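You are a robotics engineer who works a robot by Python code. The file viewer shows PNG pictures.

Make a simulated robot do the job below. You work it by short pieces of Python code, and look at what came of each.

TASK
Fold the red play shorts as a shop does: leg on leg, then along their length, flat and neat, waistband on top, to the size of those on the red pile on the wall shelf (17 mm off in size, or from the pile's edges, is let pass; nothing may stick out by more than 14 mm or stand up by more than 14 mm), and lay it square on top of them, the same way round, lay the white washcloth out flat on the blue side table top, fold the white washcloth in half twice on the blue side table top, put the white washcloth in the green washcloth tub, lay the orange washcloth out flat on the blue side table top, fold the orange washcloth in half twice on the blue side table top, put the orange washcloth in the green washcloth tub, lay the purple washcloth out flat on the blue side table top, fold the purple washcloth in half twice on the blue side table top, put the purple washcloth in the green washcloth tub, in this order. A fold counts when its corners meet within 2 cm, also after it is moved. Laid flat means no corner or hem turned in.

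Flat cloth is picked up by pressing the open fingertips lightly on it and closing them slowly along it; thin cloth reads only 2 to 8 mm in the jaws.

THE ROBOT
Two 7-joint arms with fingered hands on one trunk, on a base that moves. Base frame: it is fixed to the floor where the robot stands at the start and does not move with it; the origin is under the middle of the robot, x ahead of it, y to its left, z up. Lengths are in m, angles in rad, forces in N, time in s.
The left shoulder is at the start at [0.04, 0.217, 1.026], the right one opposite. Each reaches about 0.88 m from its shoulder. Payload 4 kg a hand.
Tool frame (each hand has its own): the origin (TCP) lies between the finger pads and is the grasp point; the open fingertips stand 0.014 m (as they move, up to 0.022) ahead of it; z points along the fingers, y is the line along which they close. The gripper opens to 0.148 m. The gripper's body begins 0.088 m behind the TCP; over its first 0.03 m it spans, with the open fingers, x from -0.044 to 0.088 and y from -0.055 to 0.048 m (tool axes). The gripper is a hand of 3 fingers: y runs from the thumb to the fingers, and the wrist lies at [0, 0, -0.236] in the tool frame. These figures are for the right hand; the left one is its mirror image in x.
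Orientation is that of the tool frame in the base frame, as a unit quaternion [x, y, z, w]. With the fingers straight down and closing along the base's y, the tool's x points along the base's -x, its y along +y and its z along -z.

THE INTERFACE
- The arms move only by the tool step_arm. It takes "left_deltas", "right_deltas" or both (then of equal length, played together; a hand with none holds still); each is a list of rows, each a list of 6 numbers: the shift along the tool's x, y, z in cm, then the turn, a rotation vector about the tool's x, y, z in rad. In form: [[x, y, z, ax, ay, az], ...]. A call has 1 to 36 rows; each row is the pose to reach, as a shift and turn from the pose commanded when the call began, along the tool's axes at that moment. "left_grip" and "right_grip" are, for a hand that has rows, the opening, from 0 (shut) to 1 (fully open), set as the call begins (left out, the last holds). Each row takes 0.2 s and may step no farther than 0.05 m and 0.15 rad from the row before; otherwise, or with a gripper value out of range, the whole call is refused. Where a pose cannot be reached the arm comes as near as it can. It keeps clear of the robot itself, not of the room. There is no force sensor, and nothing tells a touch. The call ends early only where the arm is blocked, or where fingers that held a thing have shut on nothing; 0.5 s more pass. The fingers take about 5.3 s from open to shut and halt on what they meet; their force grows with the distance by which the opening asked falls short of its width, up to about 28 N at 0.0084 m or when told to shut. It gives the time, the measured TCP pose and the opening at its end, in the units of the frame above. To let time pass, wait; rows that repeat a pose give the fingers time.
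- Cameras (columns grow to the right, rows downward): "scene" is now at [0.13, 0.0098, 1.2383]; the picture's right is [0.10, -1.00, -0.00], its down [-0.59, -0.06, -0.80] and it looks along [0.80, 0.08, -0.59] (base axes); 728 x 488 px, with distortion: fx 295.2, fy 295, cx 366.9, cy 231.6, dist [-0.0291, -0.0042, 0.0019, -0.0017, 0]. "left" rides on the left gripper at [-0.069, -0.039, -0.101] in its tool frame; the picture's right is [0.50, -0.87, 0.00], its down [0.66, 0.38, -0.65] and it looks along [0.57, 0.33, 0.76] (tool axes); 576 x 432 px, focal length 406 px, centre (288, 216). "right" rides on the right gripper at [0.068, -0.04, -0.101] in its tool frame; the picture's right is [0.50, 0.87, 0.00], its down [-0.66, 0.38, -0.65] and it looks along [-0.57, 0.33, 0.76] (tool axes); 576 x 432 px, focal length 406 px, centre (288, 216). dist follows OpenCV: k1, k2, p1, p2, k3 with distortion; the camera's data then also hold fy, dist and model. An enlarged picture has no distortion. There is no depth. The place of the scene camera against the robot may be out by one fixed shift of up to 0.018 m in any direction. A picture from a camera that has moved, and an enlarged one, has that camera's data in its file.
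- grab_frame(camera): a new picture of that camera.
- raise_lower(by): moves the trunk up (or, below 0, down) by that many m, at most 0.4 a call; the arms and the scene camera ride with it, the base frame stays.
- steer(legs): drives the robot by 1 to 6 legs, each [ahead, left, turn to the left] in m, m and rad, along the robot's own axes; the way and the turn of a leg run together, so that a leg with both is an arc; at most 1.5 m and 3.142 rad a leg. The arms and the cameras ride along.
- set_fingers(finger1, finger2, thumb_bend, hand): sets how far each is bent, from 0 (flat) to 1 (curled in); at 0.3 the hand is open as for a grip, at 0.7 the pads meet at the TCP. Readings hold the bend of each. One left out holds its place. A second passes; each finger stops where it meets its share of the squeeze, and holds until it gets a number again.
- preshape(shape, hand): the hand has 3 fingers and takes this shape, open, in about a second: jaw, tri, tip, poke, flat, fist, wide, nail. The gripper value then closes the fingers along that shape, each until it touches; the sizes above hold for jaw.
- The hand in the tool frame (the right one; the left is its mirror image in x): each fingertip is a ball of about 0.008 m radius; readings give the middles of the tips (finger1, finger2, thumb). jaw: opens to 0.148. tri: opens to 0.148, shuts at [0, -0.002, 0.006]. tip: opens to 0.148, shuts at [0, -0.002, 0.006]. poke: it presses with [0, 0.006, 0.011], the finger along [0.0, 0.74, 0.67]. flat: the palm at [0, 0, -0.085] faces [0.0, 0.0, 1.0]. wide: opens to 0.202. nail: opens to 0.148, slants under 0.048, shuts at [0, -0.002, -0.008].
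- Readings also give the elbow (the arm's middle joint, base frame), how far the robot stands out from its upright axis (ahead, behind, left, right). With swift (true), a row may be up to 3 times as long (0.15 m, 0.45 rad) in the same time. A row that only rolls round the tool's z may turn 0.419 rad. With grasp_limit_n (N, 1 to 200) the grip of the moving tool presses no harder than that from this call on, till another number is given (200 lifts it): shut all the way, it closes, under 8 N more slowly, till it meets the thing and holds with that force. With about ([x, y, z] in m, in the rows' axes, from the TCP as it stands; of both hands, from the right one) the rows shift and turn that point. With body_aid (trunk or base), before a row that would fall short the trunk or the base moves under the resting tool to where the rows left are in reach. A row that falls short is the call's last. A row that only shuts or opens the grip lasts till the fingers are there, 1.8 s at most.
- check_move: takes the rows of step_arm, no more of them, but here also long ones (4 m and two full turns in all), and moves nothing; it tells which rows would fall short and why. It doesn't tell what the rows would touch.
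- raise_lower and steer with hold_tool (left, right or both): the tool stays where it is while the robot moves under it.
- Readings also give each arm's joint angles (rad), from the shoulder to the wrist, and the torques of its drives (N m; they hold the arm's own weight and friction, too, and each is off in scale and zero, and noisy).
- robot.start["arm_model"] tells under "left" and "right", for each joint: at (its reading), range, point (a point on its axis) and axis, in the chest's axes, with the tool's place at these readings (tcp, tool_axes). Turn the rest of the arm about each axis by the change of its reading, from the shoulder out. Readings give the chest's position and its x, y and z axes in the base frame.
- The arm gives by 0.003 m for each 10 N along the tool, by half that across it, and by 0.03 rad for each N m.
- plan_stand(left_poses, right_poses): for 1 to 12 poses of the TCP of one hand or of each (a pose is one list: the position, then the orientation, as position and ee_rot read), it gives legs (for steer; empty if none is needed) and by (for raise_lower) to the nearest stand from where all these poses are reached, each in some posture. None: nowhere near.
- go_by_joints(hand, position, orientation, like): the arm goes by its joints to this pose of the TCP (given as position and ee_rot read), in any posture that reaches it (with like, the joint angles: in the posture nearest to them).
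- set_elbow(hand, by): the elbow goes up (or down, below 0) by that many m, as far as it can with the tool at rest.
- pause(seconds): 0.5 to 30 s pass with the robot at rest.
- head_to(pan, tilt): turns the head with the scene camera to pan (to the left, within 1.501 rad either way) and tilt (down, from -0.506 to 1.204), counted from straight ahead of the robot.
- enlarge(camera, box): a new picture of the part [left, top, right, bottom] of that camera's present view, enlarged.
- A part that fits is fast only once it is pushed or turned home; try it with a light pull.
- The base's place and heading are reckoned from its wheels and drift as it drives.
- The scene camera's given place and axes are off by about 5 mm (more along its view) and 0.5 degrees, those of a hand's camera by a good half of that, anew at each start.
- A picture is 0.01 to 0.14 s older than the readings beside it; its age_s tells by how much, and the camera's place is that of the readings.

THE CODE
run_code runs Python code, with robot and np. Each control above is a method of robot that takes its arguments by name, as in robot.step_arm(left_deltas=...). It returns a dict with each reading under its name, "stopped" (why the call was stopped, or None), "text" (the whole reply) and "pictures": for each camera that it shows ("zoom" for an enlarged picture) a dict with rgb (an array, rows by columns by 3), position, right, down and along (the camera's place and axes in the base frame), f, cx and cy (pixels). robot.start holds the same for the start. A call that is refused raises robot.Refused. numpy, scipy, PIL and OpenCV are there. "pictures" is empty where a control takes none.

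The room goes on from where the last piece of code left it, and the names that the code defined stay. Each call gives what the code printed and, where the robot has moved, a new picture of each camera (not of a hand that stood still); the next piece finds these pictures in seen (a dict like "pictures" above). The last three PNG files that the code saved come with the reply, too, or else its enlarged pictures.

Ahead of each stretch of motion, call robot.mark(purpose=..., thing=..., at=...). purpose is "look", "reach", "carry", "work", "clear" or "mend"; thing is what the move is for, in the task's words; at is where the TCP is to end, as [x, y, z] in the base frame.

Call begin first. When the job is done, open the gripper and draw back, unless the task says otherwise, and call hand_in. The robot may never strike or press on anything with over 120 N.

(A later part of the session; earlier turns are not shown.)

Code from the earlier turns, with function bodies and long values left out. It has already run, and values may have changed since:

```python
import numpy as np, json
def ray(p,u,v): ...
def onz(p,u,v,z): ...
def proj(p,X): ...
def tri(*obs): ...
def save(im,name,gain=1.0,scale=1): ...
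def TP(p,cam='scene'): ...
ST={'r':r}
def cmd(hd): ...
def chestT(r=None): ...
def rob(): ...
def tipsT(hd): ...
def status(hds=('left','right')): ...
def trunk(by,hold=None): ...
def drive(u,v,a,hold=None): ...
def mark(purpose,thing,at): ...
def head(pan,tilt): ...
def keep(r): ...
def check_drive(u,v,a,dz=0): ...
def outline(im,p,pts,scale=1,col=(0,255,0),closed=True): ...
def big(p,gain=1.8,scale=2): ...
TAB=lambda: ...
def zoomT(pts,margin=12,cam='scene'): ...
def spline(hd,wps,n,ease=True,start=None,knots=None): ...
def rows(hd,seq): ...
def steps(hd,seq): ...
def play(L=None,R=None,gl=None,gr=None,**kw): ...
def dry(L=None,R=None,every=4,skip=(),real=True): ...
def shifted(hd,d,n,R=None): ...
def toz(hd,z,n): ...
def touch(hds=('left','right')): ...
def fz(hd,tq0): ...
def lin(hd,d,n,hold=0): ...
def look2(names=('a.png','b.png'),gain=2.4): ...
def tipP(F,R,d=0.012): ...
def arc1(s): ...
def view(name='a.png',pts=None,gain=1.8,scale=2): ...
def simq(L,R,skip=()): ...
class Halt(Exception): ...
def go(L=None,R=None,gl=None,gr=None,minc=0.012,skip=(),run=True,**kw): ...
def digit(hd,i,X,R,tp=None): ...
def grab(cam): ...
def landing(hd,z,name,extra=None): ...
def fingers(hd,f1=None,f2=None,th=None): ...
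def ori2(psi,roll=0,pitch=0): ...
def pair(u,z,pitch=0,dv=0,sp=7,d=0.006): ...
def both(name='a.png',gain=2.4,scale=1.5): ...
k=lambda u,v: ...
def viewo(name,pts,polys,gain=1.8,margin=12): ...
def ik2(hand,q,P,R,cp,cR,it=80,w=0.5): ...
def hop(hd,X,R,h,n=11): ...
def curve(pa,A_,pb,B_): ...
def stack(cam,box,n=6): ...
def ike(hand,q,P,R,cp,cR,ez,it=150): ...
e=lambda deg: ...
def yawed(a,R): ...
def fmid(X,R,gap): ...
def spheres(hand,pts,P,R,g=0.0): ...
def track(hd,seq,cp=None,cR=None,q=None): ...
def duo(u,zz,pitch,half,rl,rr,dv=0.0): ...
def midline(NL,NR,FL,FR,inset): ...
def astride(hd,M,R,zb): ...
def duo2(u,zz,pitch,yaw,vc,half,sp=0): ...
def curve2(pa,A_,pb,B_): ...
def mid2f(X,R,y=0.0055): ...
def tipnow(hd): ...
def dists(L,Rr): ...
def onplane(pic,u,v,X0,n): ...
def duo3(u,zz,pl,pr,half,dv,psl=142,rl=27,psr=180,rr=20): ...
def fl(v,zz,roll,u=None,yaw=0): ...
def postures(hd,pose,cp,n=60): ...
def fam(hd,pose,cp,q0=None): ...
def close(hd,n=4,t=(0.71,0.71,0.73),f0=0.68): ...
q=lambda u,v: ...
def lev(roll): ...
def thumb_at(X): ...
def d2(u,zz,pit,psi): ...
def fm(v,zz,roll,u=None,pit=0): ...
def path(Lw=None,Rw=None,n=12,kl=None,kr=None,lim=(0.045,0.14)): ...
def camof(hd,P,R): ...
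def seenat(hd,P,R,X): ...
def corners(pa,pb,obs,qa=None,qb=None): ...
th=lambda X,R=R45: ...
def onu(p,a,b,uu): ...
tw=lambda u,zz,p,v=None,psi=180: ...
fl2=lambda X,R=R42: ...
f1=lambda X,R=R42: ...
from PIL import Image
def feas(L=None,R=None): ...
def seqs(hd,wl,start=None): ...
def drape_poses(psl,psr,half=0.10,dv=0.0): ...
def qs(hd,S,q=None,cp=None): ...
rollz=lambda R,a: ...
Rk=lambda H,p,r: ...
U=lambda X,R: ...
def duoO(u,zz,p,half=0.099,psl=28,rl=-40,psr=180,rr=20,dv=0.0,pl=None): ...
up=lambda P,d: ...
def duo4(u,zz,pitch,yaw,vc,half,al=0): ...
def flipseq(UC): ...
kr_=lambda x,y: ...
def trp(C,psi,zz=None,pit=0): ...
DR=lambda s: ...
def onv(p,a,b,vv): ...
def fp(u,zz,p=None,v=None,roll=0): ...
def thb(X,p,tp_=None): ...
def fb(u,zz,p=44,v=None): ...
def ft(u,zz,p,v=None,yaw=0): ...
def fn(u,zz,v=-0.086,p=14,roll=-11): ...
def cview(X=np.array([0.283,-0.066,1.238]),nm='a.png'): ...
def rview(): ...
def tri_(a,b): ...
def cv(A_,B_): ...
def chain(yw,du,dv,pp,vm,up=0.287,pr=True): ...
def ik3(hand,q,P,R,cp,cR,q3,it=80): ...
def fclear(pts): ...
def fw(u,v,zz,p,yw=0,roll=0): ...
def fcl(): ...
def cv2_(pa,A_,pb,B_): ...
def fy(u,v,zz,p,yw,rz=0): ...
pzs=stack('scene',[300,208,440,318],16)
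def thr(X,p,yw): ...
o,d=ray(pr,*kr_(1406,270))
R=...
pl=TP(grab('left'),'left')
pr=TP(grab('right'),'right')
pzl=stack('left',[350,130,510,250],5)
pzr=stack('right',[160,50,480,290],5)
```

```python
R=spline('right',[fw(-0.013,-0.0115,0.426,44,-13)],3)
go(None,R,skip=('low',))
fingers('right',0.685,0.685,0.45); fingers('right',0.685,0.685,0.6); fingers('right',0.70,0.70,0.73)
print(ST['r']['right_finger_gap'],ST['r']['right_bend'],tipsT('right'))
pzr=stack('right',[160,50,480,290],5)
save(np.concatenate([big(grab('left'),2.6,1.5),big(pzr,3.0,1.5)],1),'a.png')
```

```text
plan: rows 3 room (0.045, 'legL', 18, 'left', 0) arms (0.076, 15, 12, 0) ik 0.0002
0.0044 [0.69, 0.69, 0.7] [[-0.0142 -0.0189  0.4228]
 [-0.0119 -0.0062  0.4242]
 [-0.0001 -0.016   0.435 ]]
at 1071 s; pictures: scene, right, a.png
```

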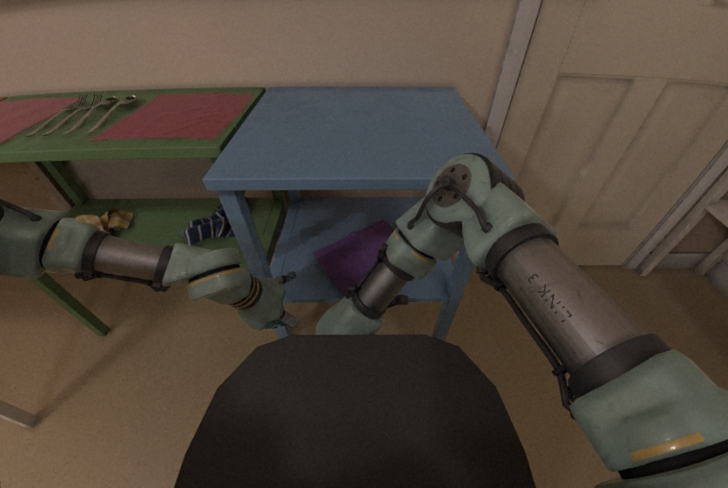

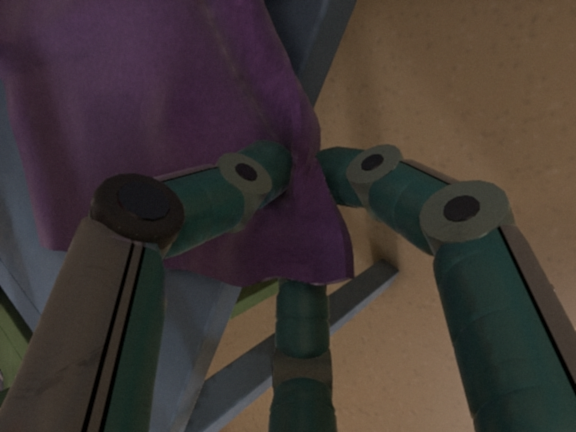

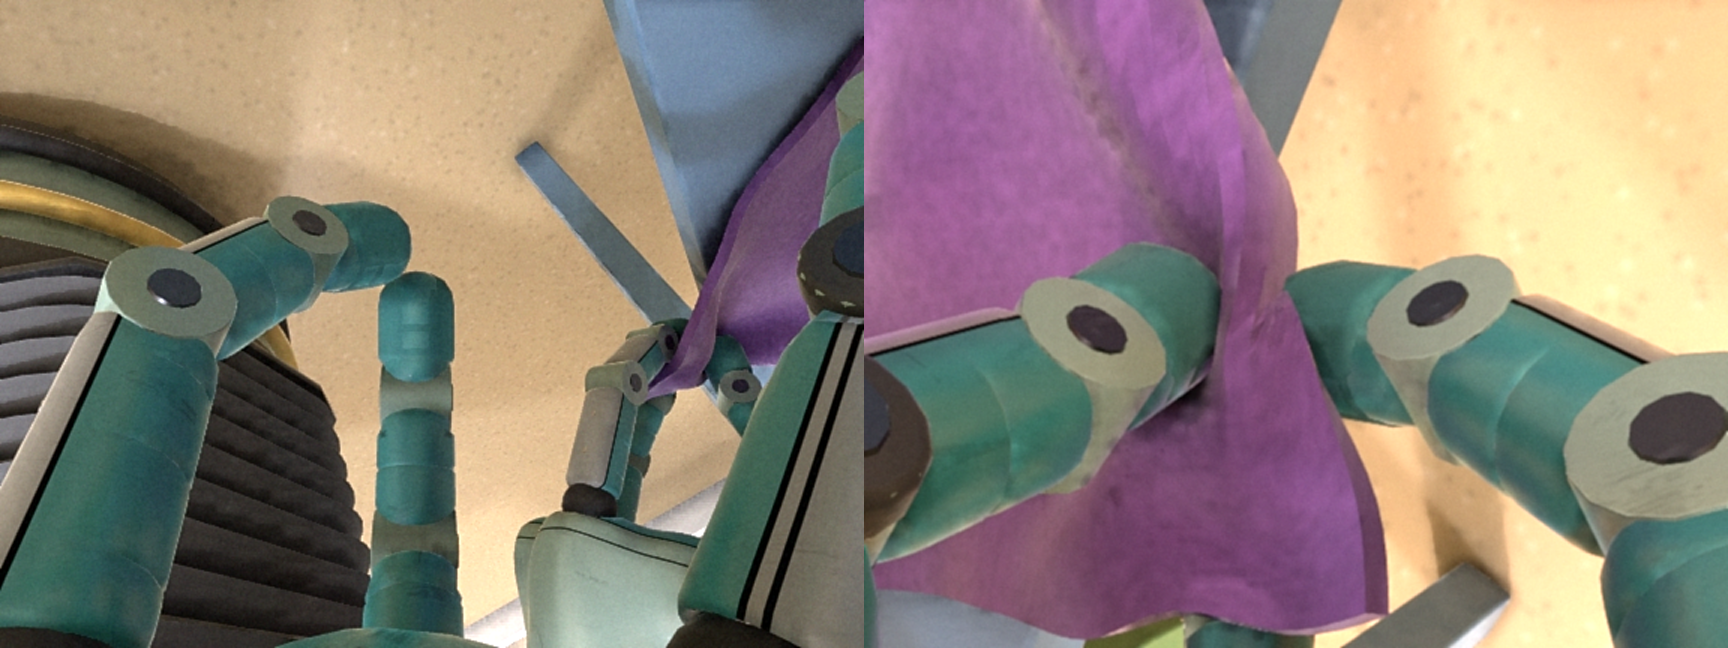

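```python
status()
mark('work','purple washcloth',[-0.012,-0.115,0.465])
R=spline('right',[fw(-0.016,-0.04,0.447,38,-6),fw(-0.014,-0.115,0.46,27,12)],14)
L=[cmd('left')]*6+spline('left',[fw(-0.045,0.11,0.48,22,0,-8),fw(0.03,0.065,0.475,33,0,0)],12)
R+=[R[-1]]*4
print(feas(L,R),simq(L,R,('low',)))
go(L,R,skip=('low',)); status(); print(fcl())
pzs=stack('scene',[290,205,450,320],8); Image.fromarray(big(pzs,2.6,2)).save('b.png')
pl=TP(grab('left'),'left'); pr=TP(grab('right'),'right'); both('a.png',2.6)
```

```text
left tcp [-0.0701  0.162   0.4703] err mm [ 0.5  0.6 -1.8] rot 0.002 gap 0.0889 bend [0.69, 0.69, 0.24] 
   q [1.658, 0.749, -2.197, 2.11, -2.353, 0.922, 1.307] elb [-0.197  0.45   0.838] (0.045, 'legL', 18)
right tcp [-0.0126 -0.0129  0.4329] err mm [ 0.2 -1.3 -1.6] rot 0.007 gap 0.0044 bend [0.69, 0.69, 0.7] 
   q [1.621, -0.159, -2.473, 1.812, -2.824, 1.539, 2.171] elb [-0.122 -0.138  0.826] (0.056, 'top', 5)
arms 0.080 t 1071.0 chest z 0.8305 robot [-0.5207 -0.0005 -0.002 ] stopped None
ok ((-0.0, 'legR', 18, 'right', 13), (0.08, 15, 12, 0), np.float64(0.0002))
plan: rows 18 room (-0.0, 'legR', 18, 'right', 13) arms (0.08, 15, 12, 0) ik 0.0002
Traceback (most recent call last):
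  File "code475", line 7, in <module>
    go(L,R,skip=('low',)); status(); print(fcl())
    ~~^^^^^^^^^^^^^^^^^^^
  File "code35", line 25, in go
    if wc[0]<minc: raise Halt('too near the room')
                   ^^^^^^^^^^^^^^^^^^^^^^^^^^^^^^^
Halt: too near the room
at 1071 s; pictures: scene
```

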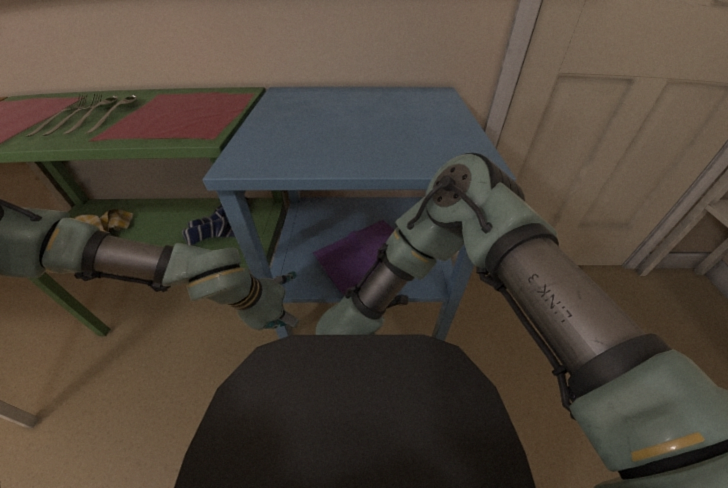

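```python
mark('work','purple washcloth',[-0.028,-0.11,0.465])
R=spline('right',[fw(-0.02,-0.04,0.447,38,-8),fw(-0.028,-0.11,0.46,28,2,-3)],14)
L=[cmd('left')]*6+spline('left',[fw(-0.045,0.11,0.48,22,0,-8),fw(0.03,0.07,0.475,33,0,0)],12)
R+=[R[-1]]*4
go(L,R,skip=('low',)); status(); print(fcl())
pzs=stack('scene',[290,205,450,320],8); Image.fromarray(big(pzs,2.6,2)).save('b.png')
pl=TP(grab('left'),'left'); pr=TP(grab('right'),'right'); both('a.png',2.6)
```

```text
plan: rows 18 room (0.019, 'legL', 18, 'left', 14) arms (0.066, 12, 12, 17) ik 0.0001
left tcp [0.0319 0.0691 0.4814] err mm [ 0.1 -0.9 -1.9] rot 0.004 gap 0.0889 bend [0.69, 0.69, 0.24] 
   q [1.635, 0.298, -2.176, 1.878, -2.728, 1.309, 1.569] elb [-0.124  0.301  0.837] (0.026, 'legL', 18)
right tcp [-0.0251 -0.1113  0.4669] err mm [ 0.4 -1.7 -1.2] rot 0.006 gap 0.0042 bend [0.68, 0.69, 0.7] 
   q [1.735, 0.305, -2.368, 2.058, -2.707, 1.257, 1.738] elb [-0.127 -0.305  0.868] (0.032, 'legR', 18)
arms 0.065 t 1075.1 chest z 0.83 robot [-0.5207 -0.0005 -0.002 ] stopped None
0.045
at 1075 s; pictures: scene, right, left, b.png, a.png
```

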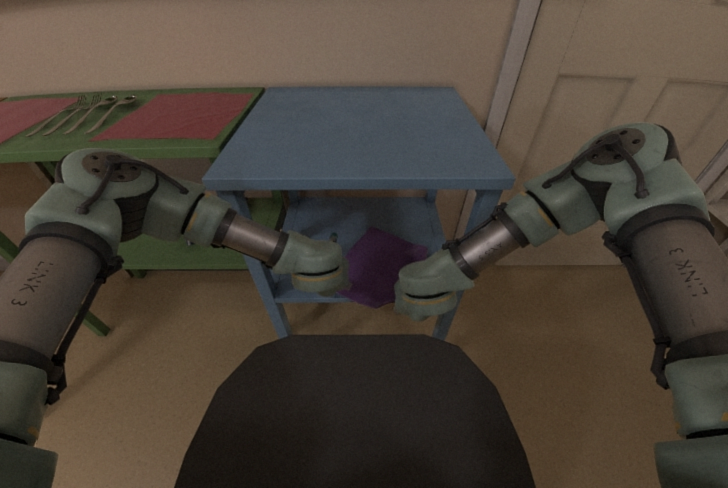

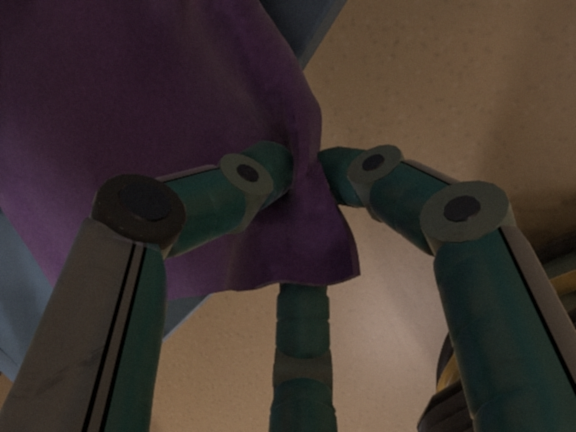

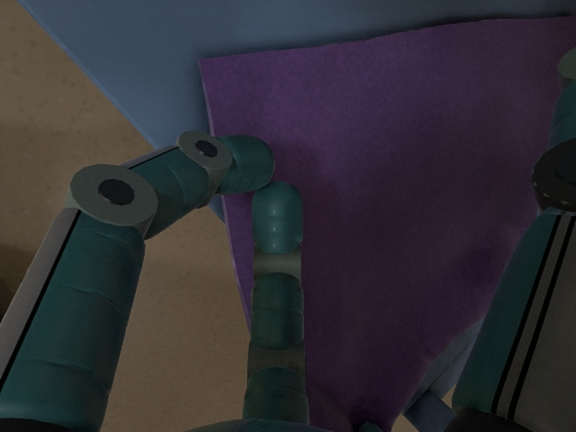

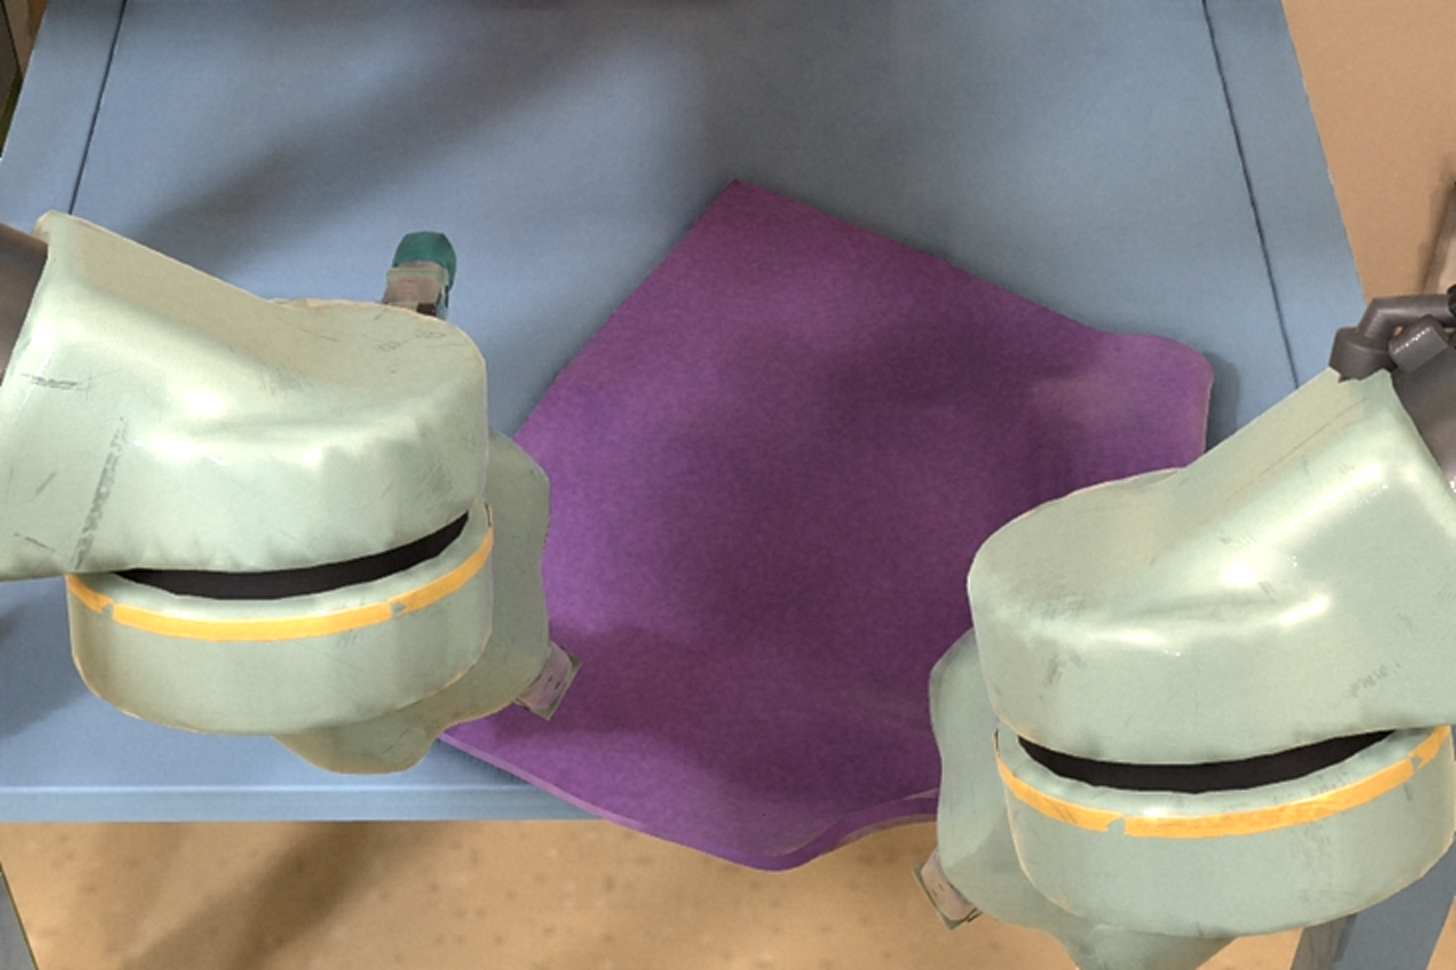

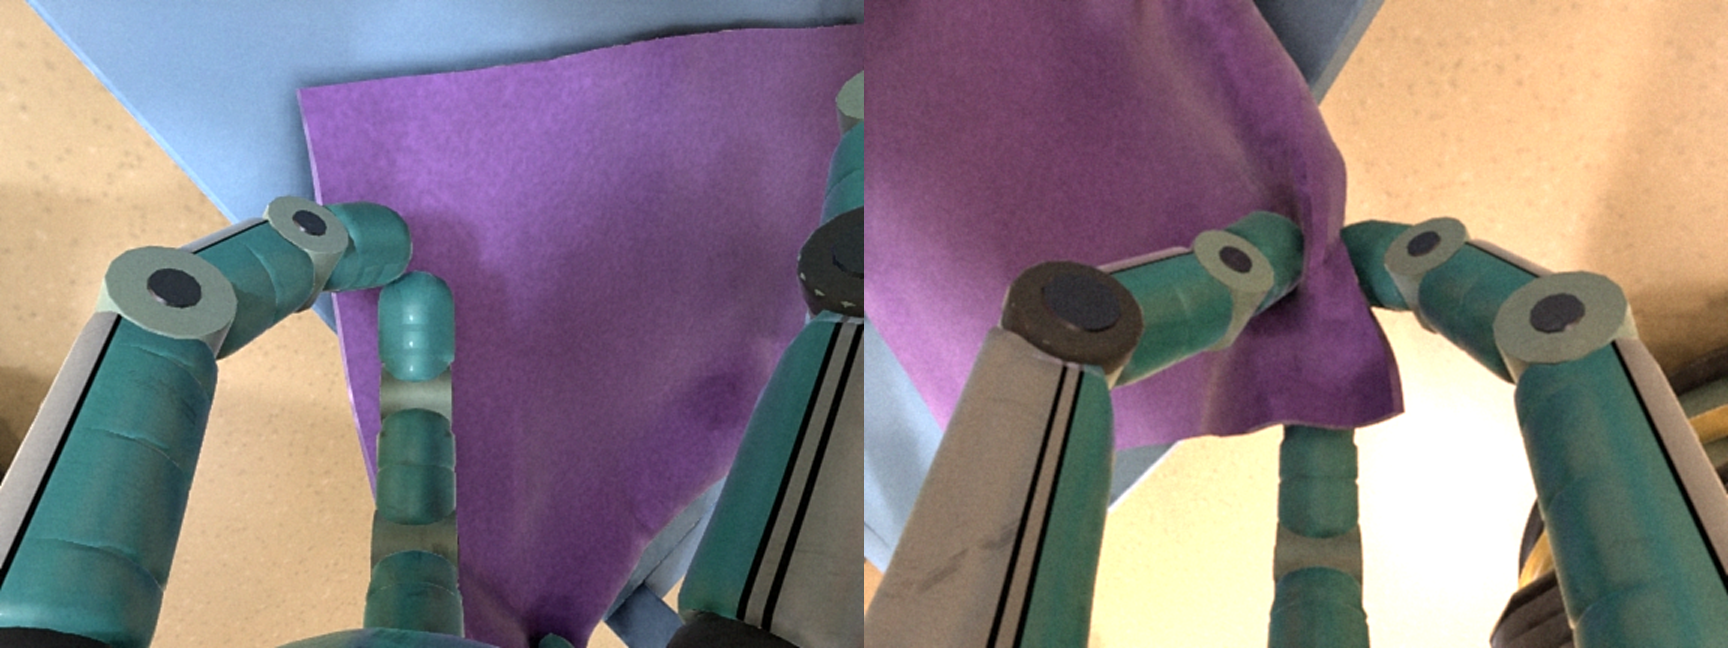

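```python
PC=onz(pl,*k(301,91),0.424); Pd=onz(pl,*k(560,58),0.424); Pa=onz(pl,*k(338,310),0.424)
aD=np.degrees(np.arctan2(*(Pd-PC)[[1,0]])); aA=np.degrees(np.arctan2(*(Pa-PC)[[1,0]])); print(PC,aD,aA,tipnow('right'),np.linalg.norm(PC-tipnow('right')))
print('edge',onz(pl,*k(130,115),0.42))
P0=PC+0.036*e(aA)+0.040*e(aD); print(P0)
th=34
def rot(a,x): return yawed(a,np.eye(3))@x
C1_=np.array([-0.018,0.118,0.424]); P1=C1_+rot(th,P0-PC); print(P1,'A pinch ->',C1_+rot(th,tipnow('right')-PC))
Lw=[fw(P0[0]-0.004,P0[1],0.447,31,-10),fw(P0[0],P0[1],0.429,31,-10)]
L=spline('left',Lw,6); L2=spline('left',[fw(*((P0+P1)/2)[:2],0.429,31,-10+th/2),fw(*P1[:2],0.429,31,-10+th)],10,start=L[-1])
for rr in[(0.03,-0.10,0.455,26,22,0),(0.03,-0.10,0.455,26,20,-6),(0.03,-0.10,0.455,28,25,-10)]:
    R=[cmd('right')]*6+spline('right',[fw(*rr)],10)
    print(rr,feas(L+L2,R),simq(L+L2,R,('low',)))
```

```text
[0.0505 0.1026 0.424 ] -28.808647080214705 -118.82032764678998 [-0.0227 -0.1098  0.4628] 0.22802847193384487
edge [0.0133 0.1222 0.42  ]
[0.0682 0.0518 0.424 ]
[0.0251 0.0858 0.424 ] A pinch -> [ 0.0401 -0.0991  0.4628]
(0.03, -0.1, 0.455, 26, 22, 0) ok ((-0.006, 'legR', 18, 'right', 11), (0.066, 12, 12, 0), np.float64(0.0002))
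(0.03, -0.1, 0.455, 26, 20, -6) ok ((0.001, 'legR', 18, 'right', 11), (0.042, 12, 12, 14), np.float64(0.0002))
(0.03, -0.1, 0.455, 28, 25, -10) ok ((0.005, 'legR', 18, 'right', 11), (0.037, 12, 12, 15), np.float64(0.0002))
at 1075 s; pictures: scene
```

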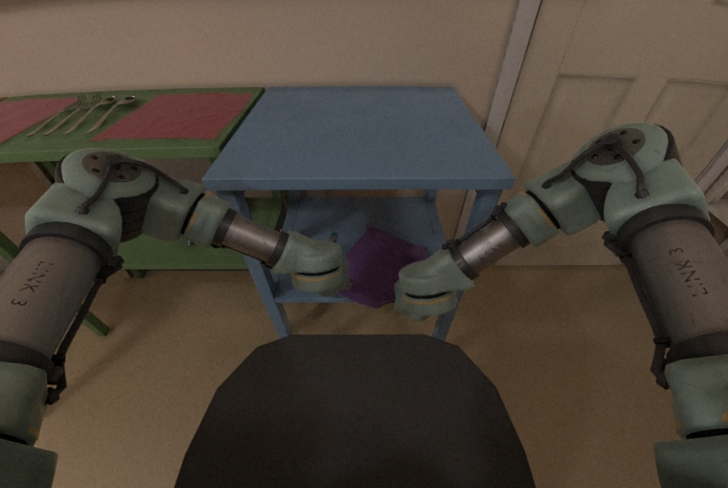

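```python
C1_=np.array([-0.017,0.137,0.424]); P1=C1_+rot(th,P0-PC); print(P1)
mark('work','purple washcloth',[P1[0],P1[1],0.435])
L=spline('left',Lw,6); L2=spline('left',[fw(P0[0]*0.55+P1[0]*0.45,P0[1]*0.45+P1[1]*0.55,0.429,31,-10+th/2),fw(*P1[:2],0.429,31,-10+th)],11,start=L[-1])
R=[cmd('right')]*6+spline('right',[fw(-0.005,-0.088,0.458,27,11,-5),fw(0.03,-0.079,0.455,26,20,-5)],11)
go(L+L2,R,skip=('low',)); touch(); 
pl=TP(grab('left'),'left'); pr=TP(grab('right'),'right'); both('a.png',2.6)
```

```text
[0.0261 0.1048 0.424 ]
plan: rows 17 room (0.011, 'legL', 18, 'left', 12) arms (0.044, 12, 12, 14) ik 0.0002
Traceback (most recent call last):
  File "code478", line 5, in <module>
    go(L+L2,R,skip=('low',)); touch();
    ~~^^^^^^^^^^^^^^^^^^^^^^
  File "code35", line 25, in go
    if wc[0]<minc: raise Halt('too near the room')
                   ^^^^^^^^^^^^^^^^^^^^^^^^^^^^^^^
Halt: too near the room
at 1075 s; pictures: scene
```

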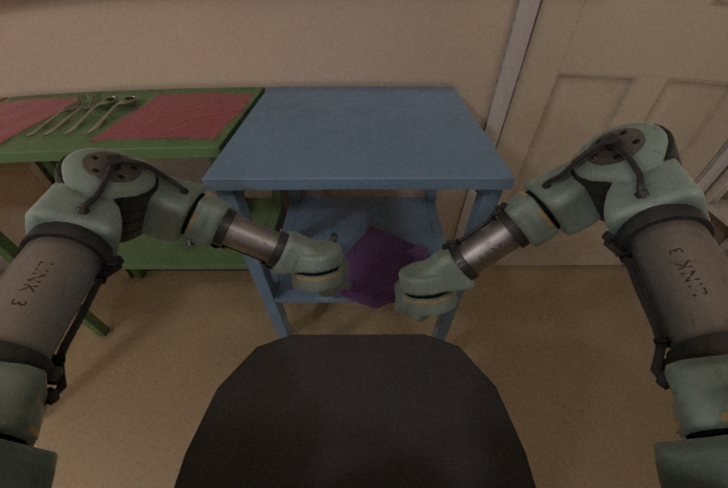

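```python
C1_=np.array([-0.017,0.132,0.424]); P1=C1_+rot(th,P0-PC)
L=spline('left',Lw,6); L2=spline('left',[fw(P0[0]*0.45+P1[0]*0.55,P0[1]*0.58+P1[1]*0.42,0.429,31,-10+th*0.55),fw(*P1[:2],0.429,31,-10+th)],11,start=L[-1])
R=[cmd('right')]*6+spline('right',[fw(-0.005,-0.092,0.458,27,11,-5),fw(0.03,-0.083,0.455,26,20,-6)],11)
go(L+L2,R,skip=('low',)); touch(); 
pl=TP(grab('left'),'left'); pr=TP(grab('right'),'right'); both('a.png',2.6)
```

```text
plan: rows 17 room (0.017, 'legR', 18, 'right', 11) arms (0.037, 12, 12, 13) ik 0.0002
  left zc 0.4372 err [ 0.7 -1.9 -0.2] rot [-0.009  0.    -0.005] tips z [0.431  0.43   0.4889] gap 0.0867 tq [16.03, 0.69, 4.29, -0.18, 0.31]
  right zc 0.4630 err [ 0.8 -1.8 -1.2] rot [-0.004 -0.001 -0.003] tips z [0.4522 0.4522 0.46  ] gap 0.0042 tq [21.68, 0.44, 7.26, -1.69, -0.15]
at 1079 s; pictures: scene, right, left, a.png
```

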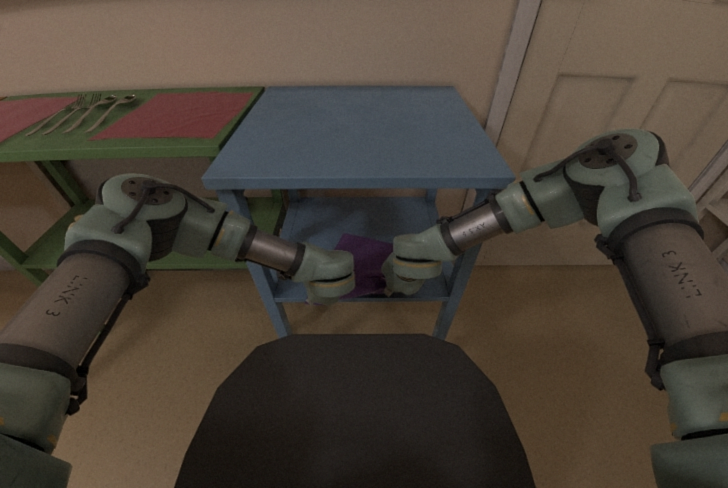

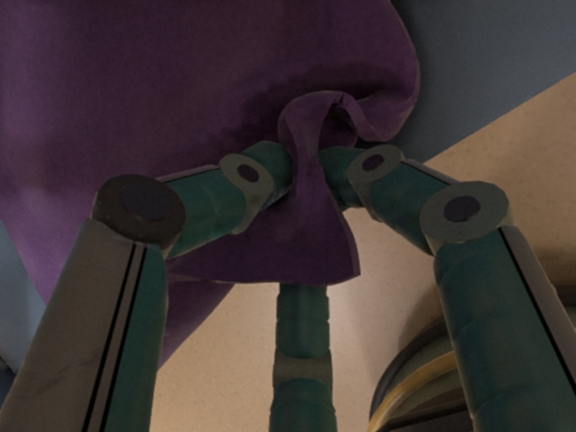

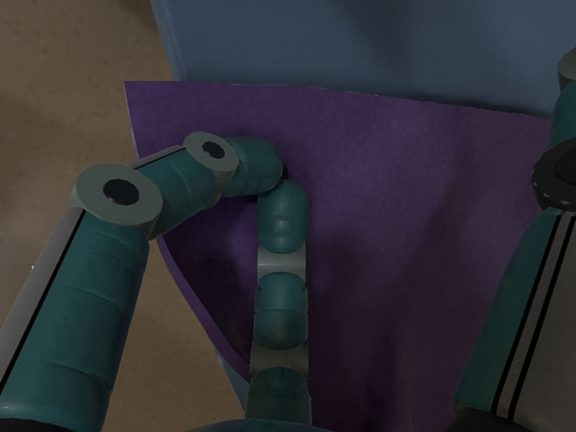

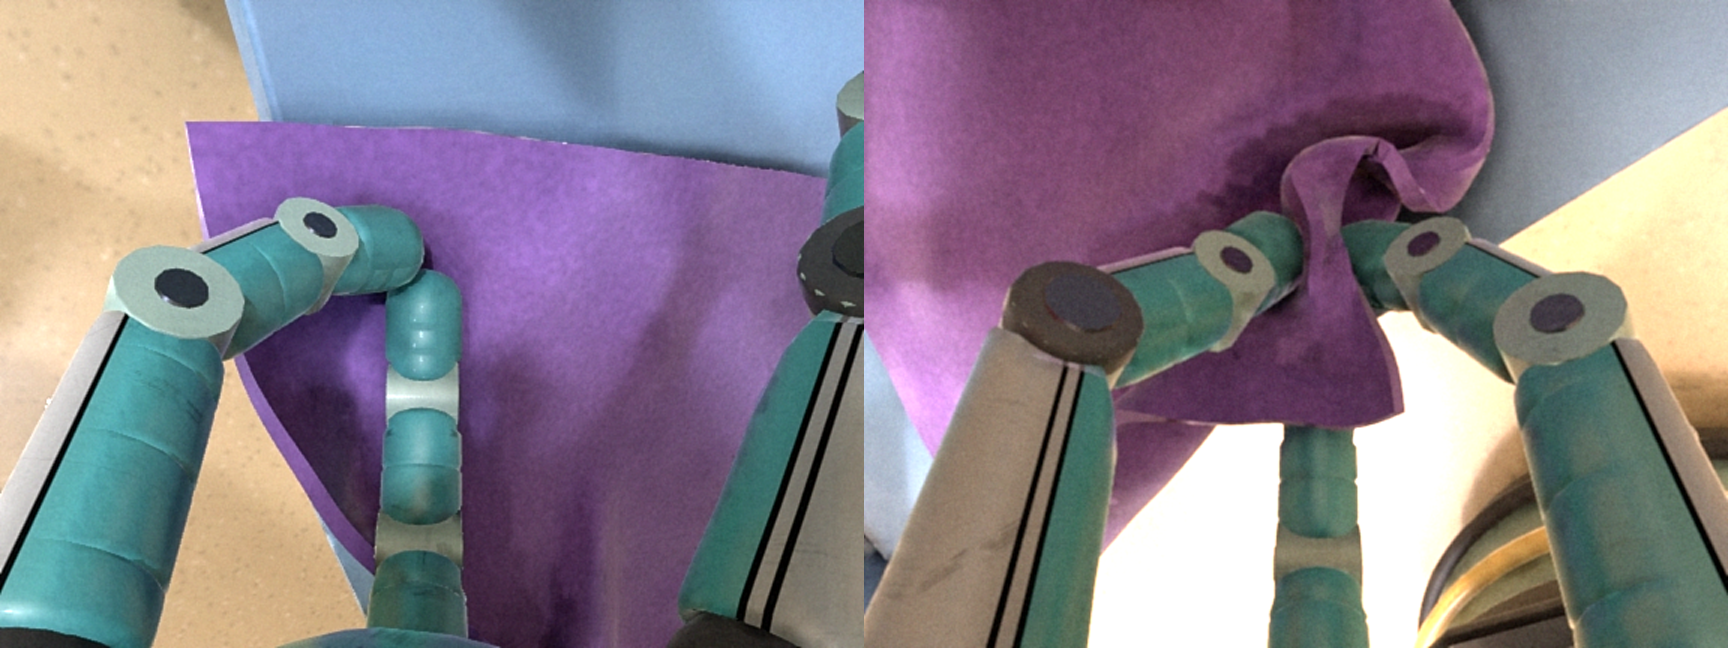

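```python
print('C',[np.round(onz(pl,*k(187,122),z),4) for z in(0.416,0.423)],'CD at edge',np.round(onz(pl,*k(262,121),0.423),4),'CA',[np.round(onz(pl,*k(*x),0.421),4) for x in[(200,230),(240,375),(320,505)]])
plp=pl
mark('reach','purple washcloth',[0.0,0.11,0.435])
L=spline('left',[fw(0.022,0.100,0.446,32,22),fw(-0.025,0.100,0.446,37,21),fw(-0.042,0.102,0.418,42,20),fw(-0.034,0.104,0.390,45,20)],14)
go(L,None,skip=('low',)); touch(('left',)); print(tipsT('left'))
pl=TP(grab('left'),'left'); pr=TP(grab('right'),'right'); both('a.png',2.6)
```

```text
C [array([-0.0024,  0.1385,  0.416 ]), array([-0.003 ,  0.1394,  0.423 ])] CD at edge [0.0104 0.1366 0.423 ] CA [array([-0.0072,  0.119 ,  0.421 ]), array([-0.0096,  0.0848,  0.421 ]), array([-0.0021,  0.0395,  0.421 ])]
plan: rows 14 room (0.024, 'legL', 18, 'left', 0) arms (0.039, 12, 12, 0) ik 0.0461
Traceback (most recent call last):
  File "code480", line 5, in <module>
    go(L,None,skip=('low',)); touch(('left',)); print(tipsT('left'))
    ~~^^^^^^^^^^^^^^^^^^^^^^
  File "code35", line 24, in go
    if 'fall short' in t: raise Halt('\n'.join(l for l in t.split('\n') if 'short' in l))
                          ^^^^^^^^^^^^^^^^^^^^^^^^^^^^^^^^^^^^^^^^^^^^^^^^^^^^^^^^^^^^^^^
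Halt: left hand would fall short: row 11, 12, 13, 14 (row 11: joint 3, 5 at its end (1 is at the shoulder); short by 0.011 m and 0.035 rad; another posture of the arm reaches the last pose; with body_aid the robot looks for a place from which the rows are in reach)
at 1079 s; pictures: scene
```

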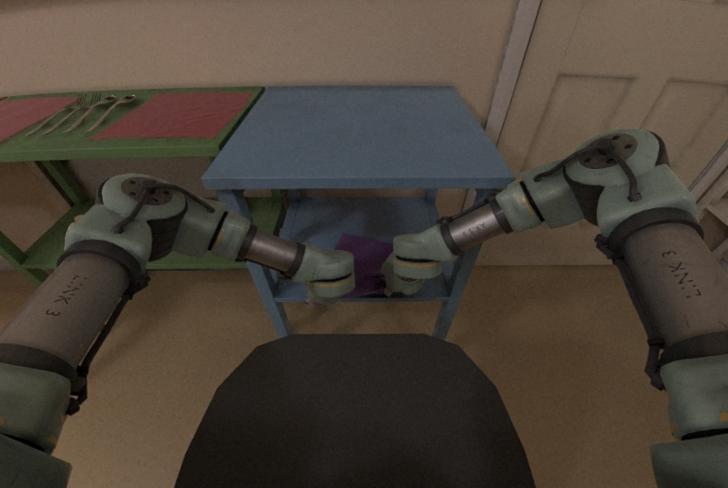

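```python
for pp in(42,40,37):
    L=spline('left',[fw(0.0205,0.100,0.429,31,29)],2,ease=False)
    L+=spline('left',[fw(0.018,0.100,0.446,31,27),fw(-0.025,0.104,0.446,34,24),fw(-0.040,0.106,0.418,pp-3,23),fw(-0.030,0.108,0.394,pp-1,23)],14,start=L[-1])
    L3=L+spline('left',[fw(0.0,0.116,0.394,pp,23),fw(0.0,0.116,0.427,pp,23)],8,start=L[-1])
    f=feas(L3); print(pp,f,simq(L3,None,('low',)))
    if f=='ok': break
go(L,None,skip=('low',)); touch(('left',)); print(tipsT('left'))
pl=TP(grab('left'),'left'); pr=TP(grab('right'),'right'); both('a.png',2.6)
```

```text
42 ok ((0.024, 'legR', 18, 'right', 0), (0.03, 12, 12, 2), np.float64(0.0109))
plan: rows 16 room (0.024, 'legR', 18, 'right', 0) arms (0.03, 12, 12, 2) ik 0.0109
  left zc 0.4025 err [ 0.3 -0.6 -1.2] rot [-0.003  0.003  0.   ] tips z [0.3933 0.3936 0.467 ] gap 0.0887 tq [16.71, 0.23, 3.75, -0.03, -0.15]
[[-0.0316  0.1149  0.3933]
 [-0.0257  0.099   0.3936]
 [ 0.0381  0.1368  0.467 ]]
at 1083 s; pictures: scene, left, a.png
```

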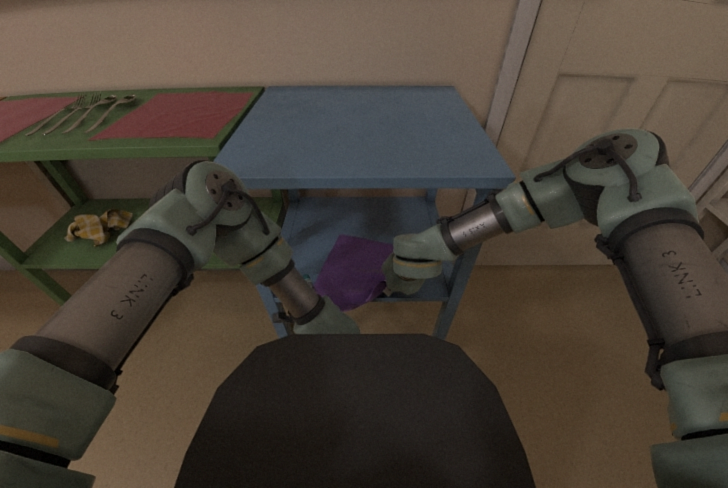

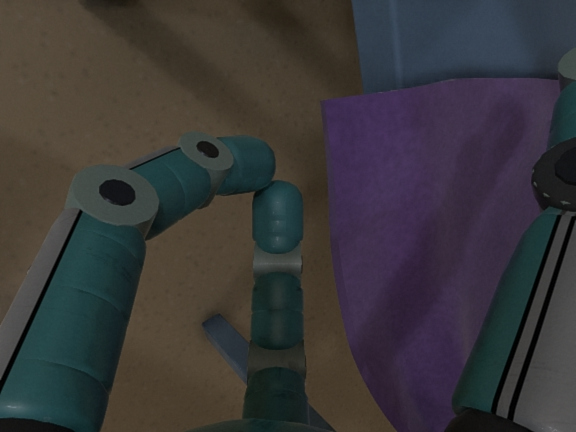

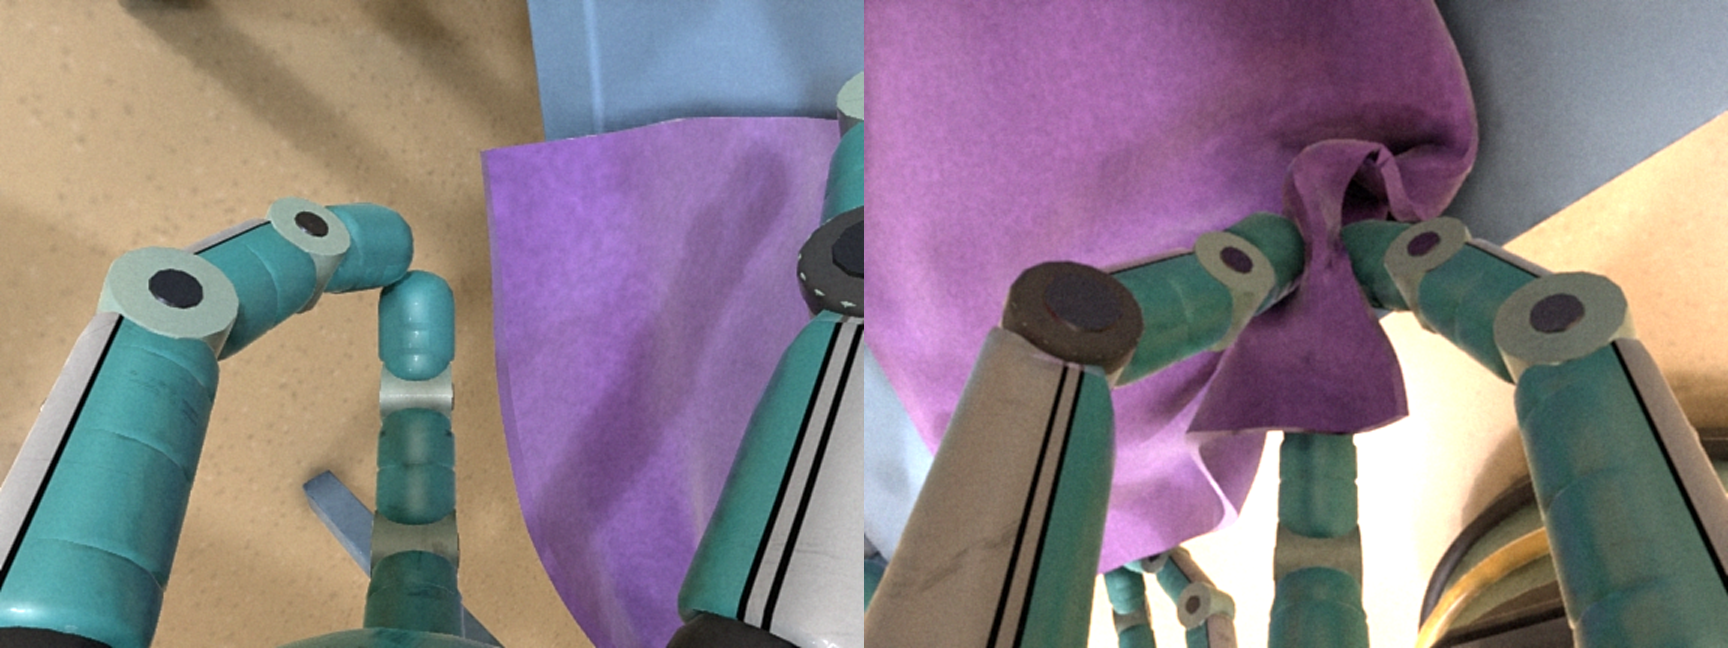

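```python
print('C',[np.round(onz(pl,*k(483,152),z),4) for z in(0.41,0.416,0.422)])
print('CD',[np.round(onz(pl,*k(*x),0.424),4) for x in[(604,133),(700,118),(830,120)]],'edge',np.round(onz(pl,*k(595,70),0.42),4))
for x in[(490,290),(503,430),(530,540)]: print([np.round(onz(pl,*k(*x),z),4) for z in(0.402,0.41,0.418)])
print(tri((pl,*k(503,430)),(pr,*kr_(1150,553))))
pzs=stack('scene',[295,255,405,325],8); Image.fromarray(big(pzs,2.6,2)).save('b.png')
```

```text
C [array([-0.0109,  0.1321,  0.41  ]), array([-0.0155,  0.1336,  0.416 ]), array([-0.0202,  0.135 ,  0.422 ])]
CD [array([0.0085, 0.131 , 0.424 ]), array([0.0399, 0.1264, 0.424 ]), array([0.0998, 0.1115, 0.424 ])] edge [0.012  0.1423 0.42  ]
[array([-0.0092,  0.0993,  0.402 ]), array([-0.0151,  0.1035,  0.41  ]), array([-0.021 ,  0.1077,  0.418 ])]
[array([-0.0129,  0.0609,  0.402 ]), array([-0.0185,  0.068 ,  0.41  ]), array([-0.0241,  0.0751,  0.418 ])]
[array([-0.0106,  0.0204,  0.402 ]), array([-0.0164,  0.0305,  0.41  ]), array([-0.0222,  0.0407,  0.418 ])]
(array([-0.0227,  0.0704,  0.4132]), [0.0019, 0.0019])
at 1083 s; pictures: b.png
```

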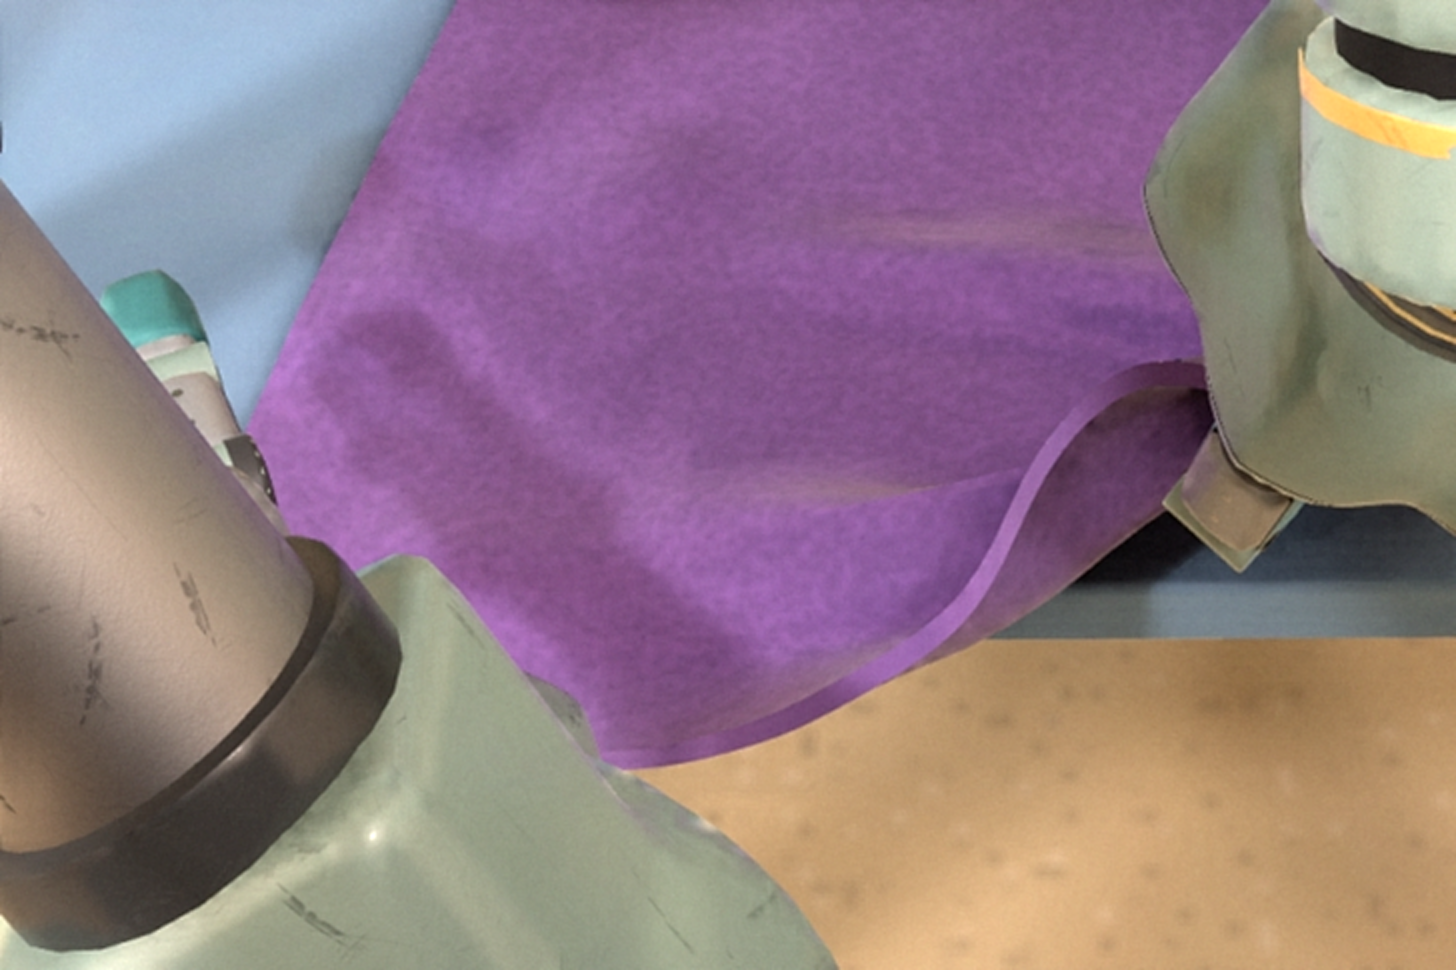

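```python
L=spline('left',[fw(-0.022,0.106,0.383,41,23),fw(0.0,0.110,0.383,41,23),fw(0.001,0.110,0.398,41,23),fw(-0.002,0.110,0.411,41,23),fw(-0.0045,0.110,0.425,41,23)],13)
go(L,None,skip=('low',)); touch(('left',)); print(tipsT('left'))
pl=TP(grab('left'),'left'); pr=TP(grab('right'),'right'); both('a.png',2.6)
```

```text
plan: rows 13 room (0.023, 'legR', 18, 'right', 0) arms (0.063, 12, 12, 12) ik 0.0114
  left zc 0.4335 err [ 0.2  0.7 -1.8] rot [-0.003  0.003  0.   ] tips z [0.4237 0.424  0.4974] gap 0.0887 tq [17.92, 0.32, 4.14, -0.31, -0.1]
[[-0.0062  0.1182  0.4237]
 [-0.0003  0.1023  0.424 ]
 [ 0.0635  0.1401  0.4974]]
at 1086 s; pictures: scene, left, a.png
```

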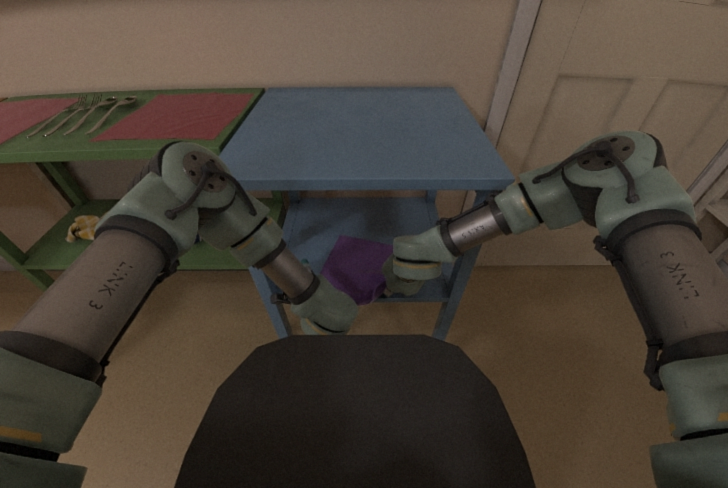

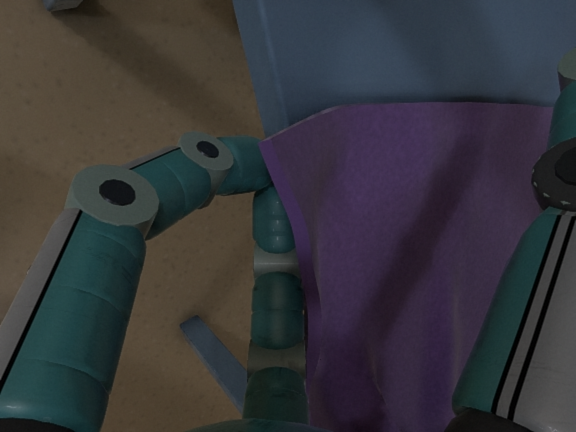

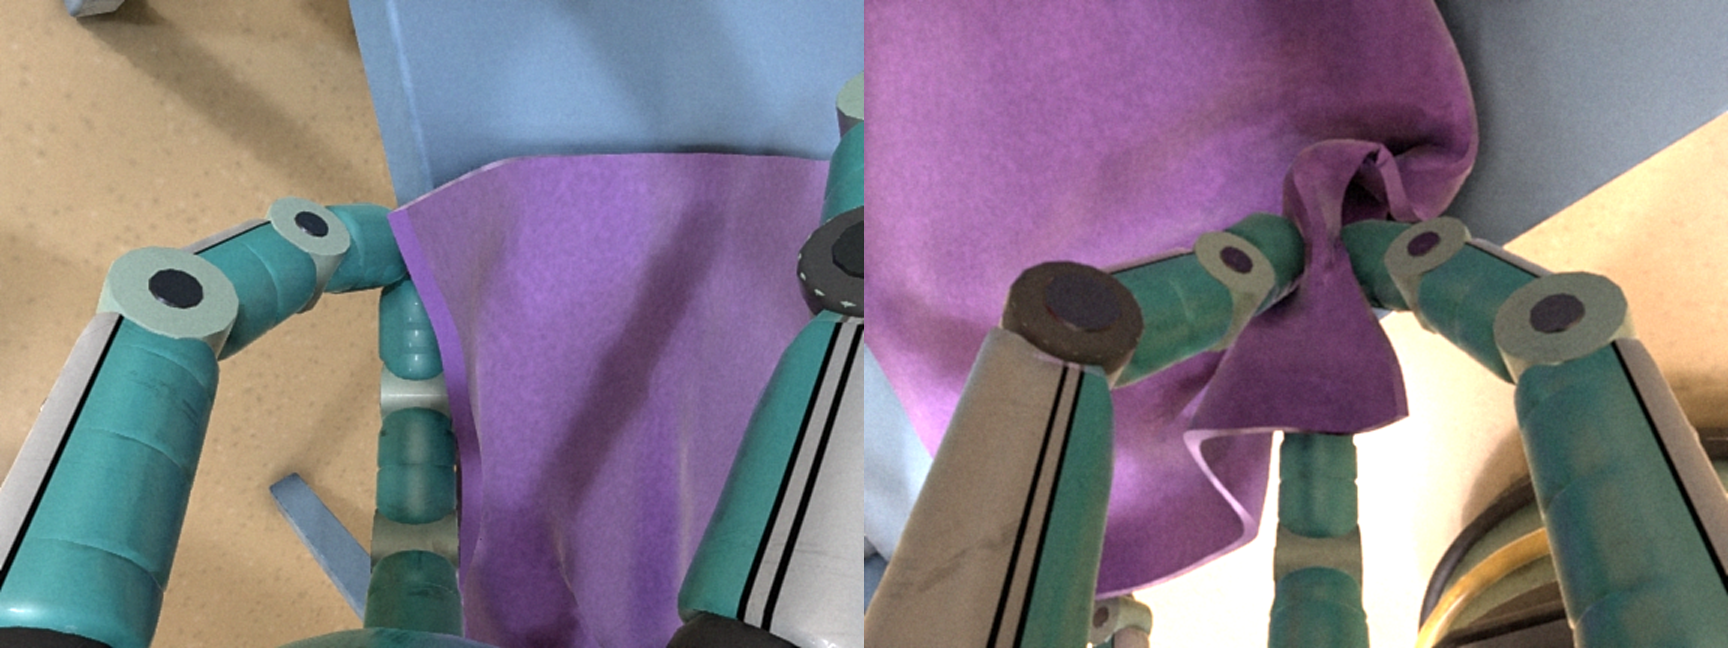

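```python
for x in[(392,212),(425,300),(462,390),(470,520)]: print(x,[np.round(onz(pl,*k(*x),z),4).tolist() for z in(0.434,0.44,0.446,0.452)])
print('CD',[np.round(onz(pl,*k(*x),0.424),4) for x in[(560,155),(700,153),(825,160)]])
print('hem',cv2_(pr,[((x-864)/1.5*2,y/1.5*2) for x,y in[(1105,593),(1150,582),(1200,562)]],pl,[(x/1.5*2,y/1.5*2) for x,y in[(400,212),(435,300),(465,380),(473,460),(470,560),(470,647)]]))
pzs=stack('scene',[295,255,405,325],8); Image.fromarray(big(pzs,2.6,2)).save('b.png')
```

```text
(392, 212) [[-0.0051, 0.1287, 0.434], [-0.0084, 0.1304, 0.44], [-0.0116, 0.1322, 0.446], [-0.0149, 0.1339, 0.452]]
(425, 300) [[-0.0023, 0.1082, 0.434], [-0.0057, 0.1111, 0.44], [-0.0091, 0.114, 0.446], [-0.0125, 0.1169, 0.452]]
(462, 390) [[0.0021, 0.0828, 0.434], [-0.0016, 0.0872, 0.44], [-0.0052, 0.0915, 0.446], [-0.0089, 0.0959, 0.452]]
(470, 520) [[-0.0038, 0.0461, 0.434], [-0.0071, 0.0525, 0.44], [-0.0104, 0.059, 0.446], [-0.0138, 0.0655, 0.452]]
CD [array([0.0517, 0.1242, 0.424 ]), array([0.1111, 0.1086, 0.424 ]), array([0.1912, 0.0843, 0.424 ])]
hem [[-0.0152, 0.0529, 0.4502, 0.0], [-0.0188, 0.0326, 0.449, 0.0], [-0.0196, 0.0166, 0.4424, 0.003]]
at 1086 s; pictures: b.png
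```

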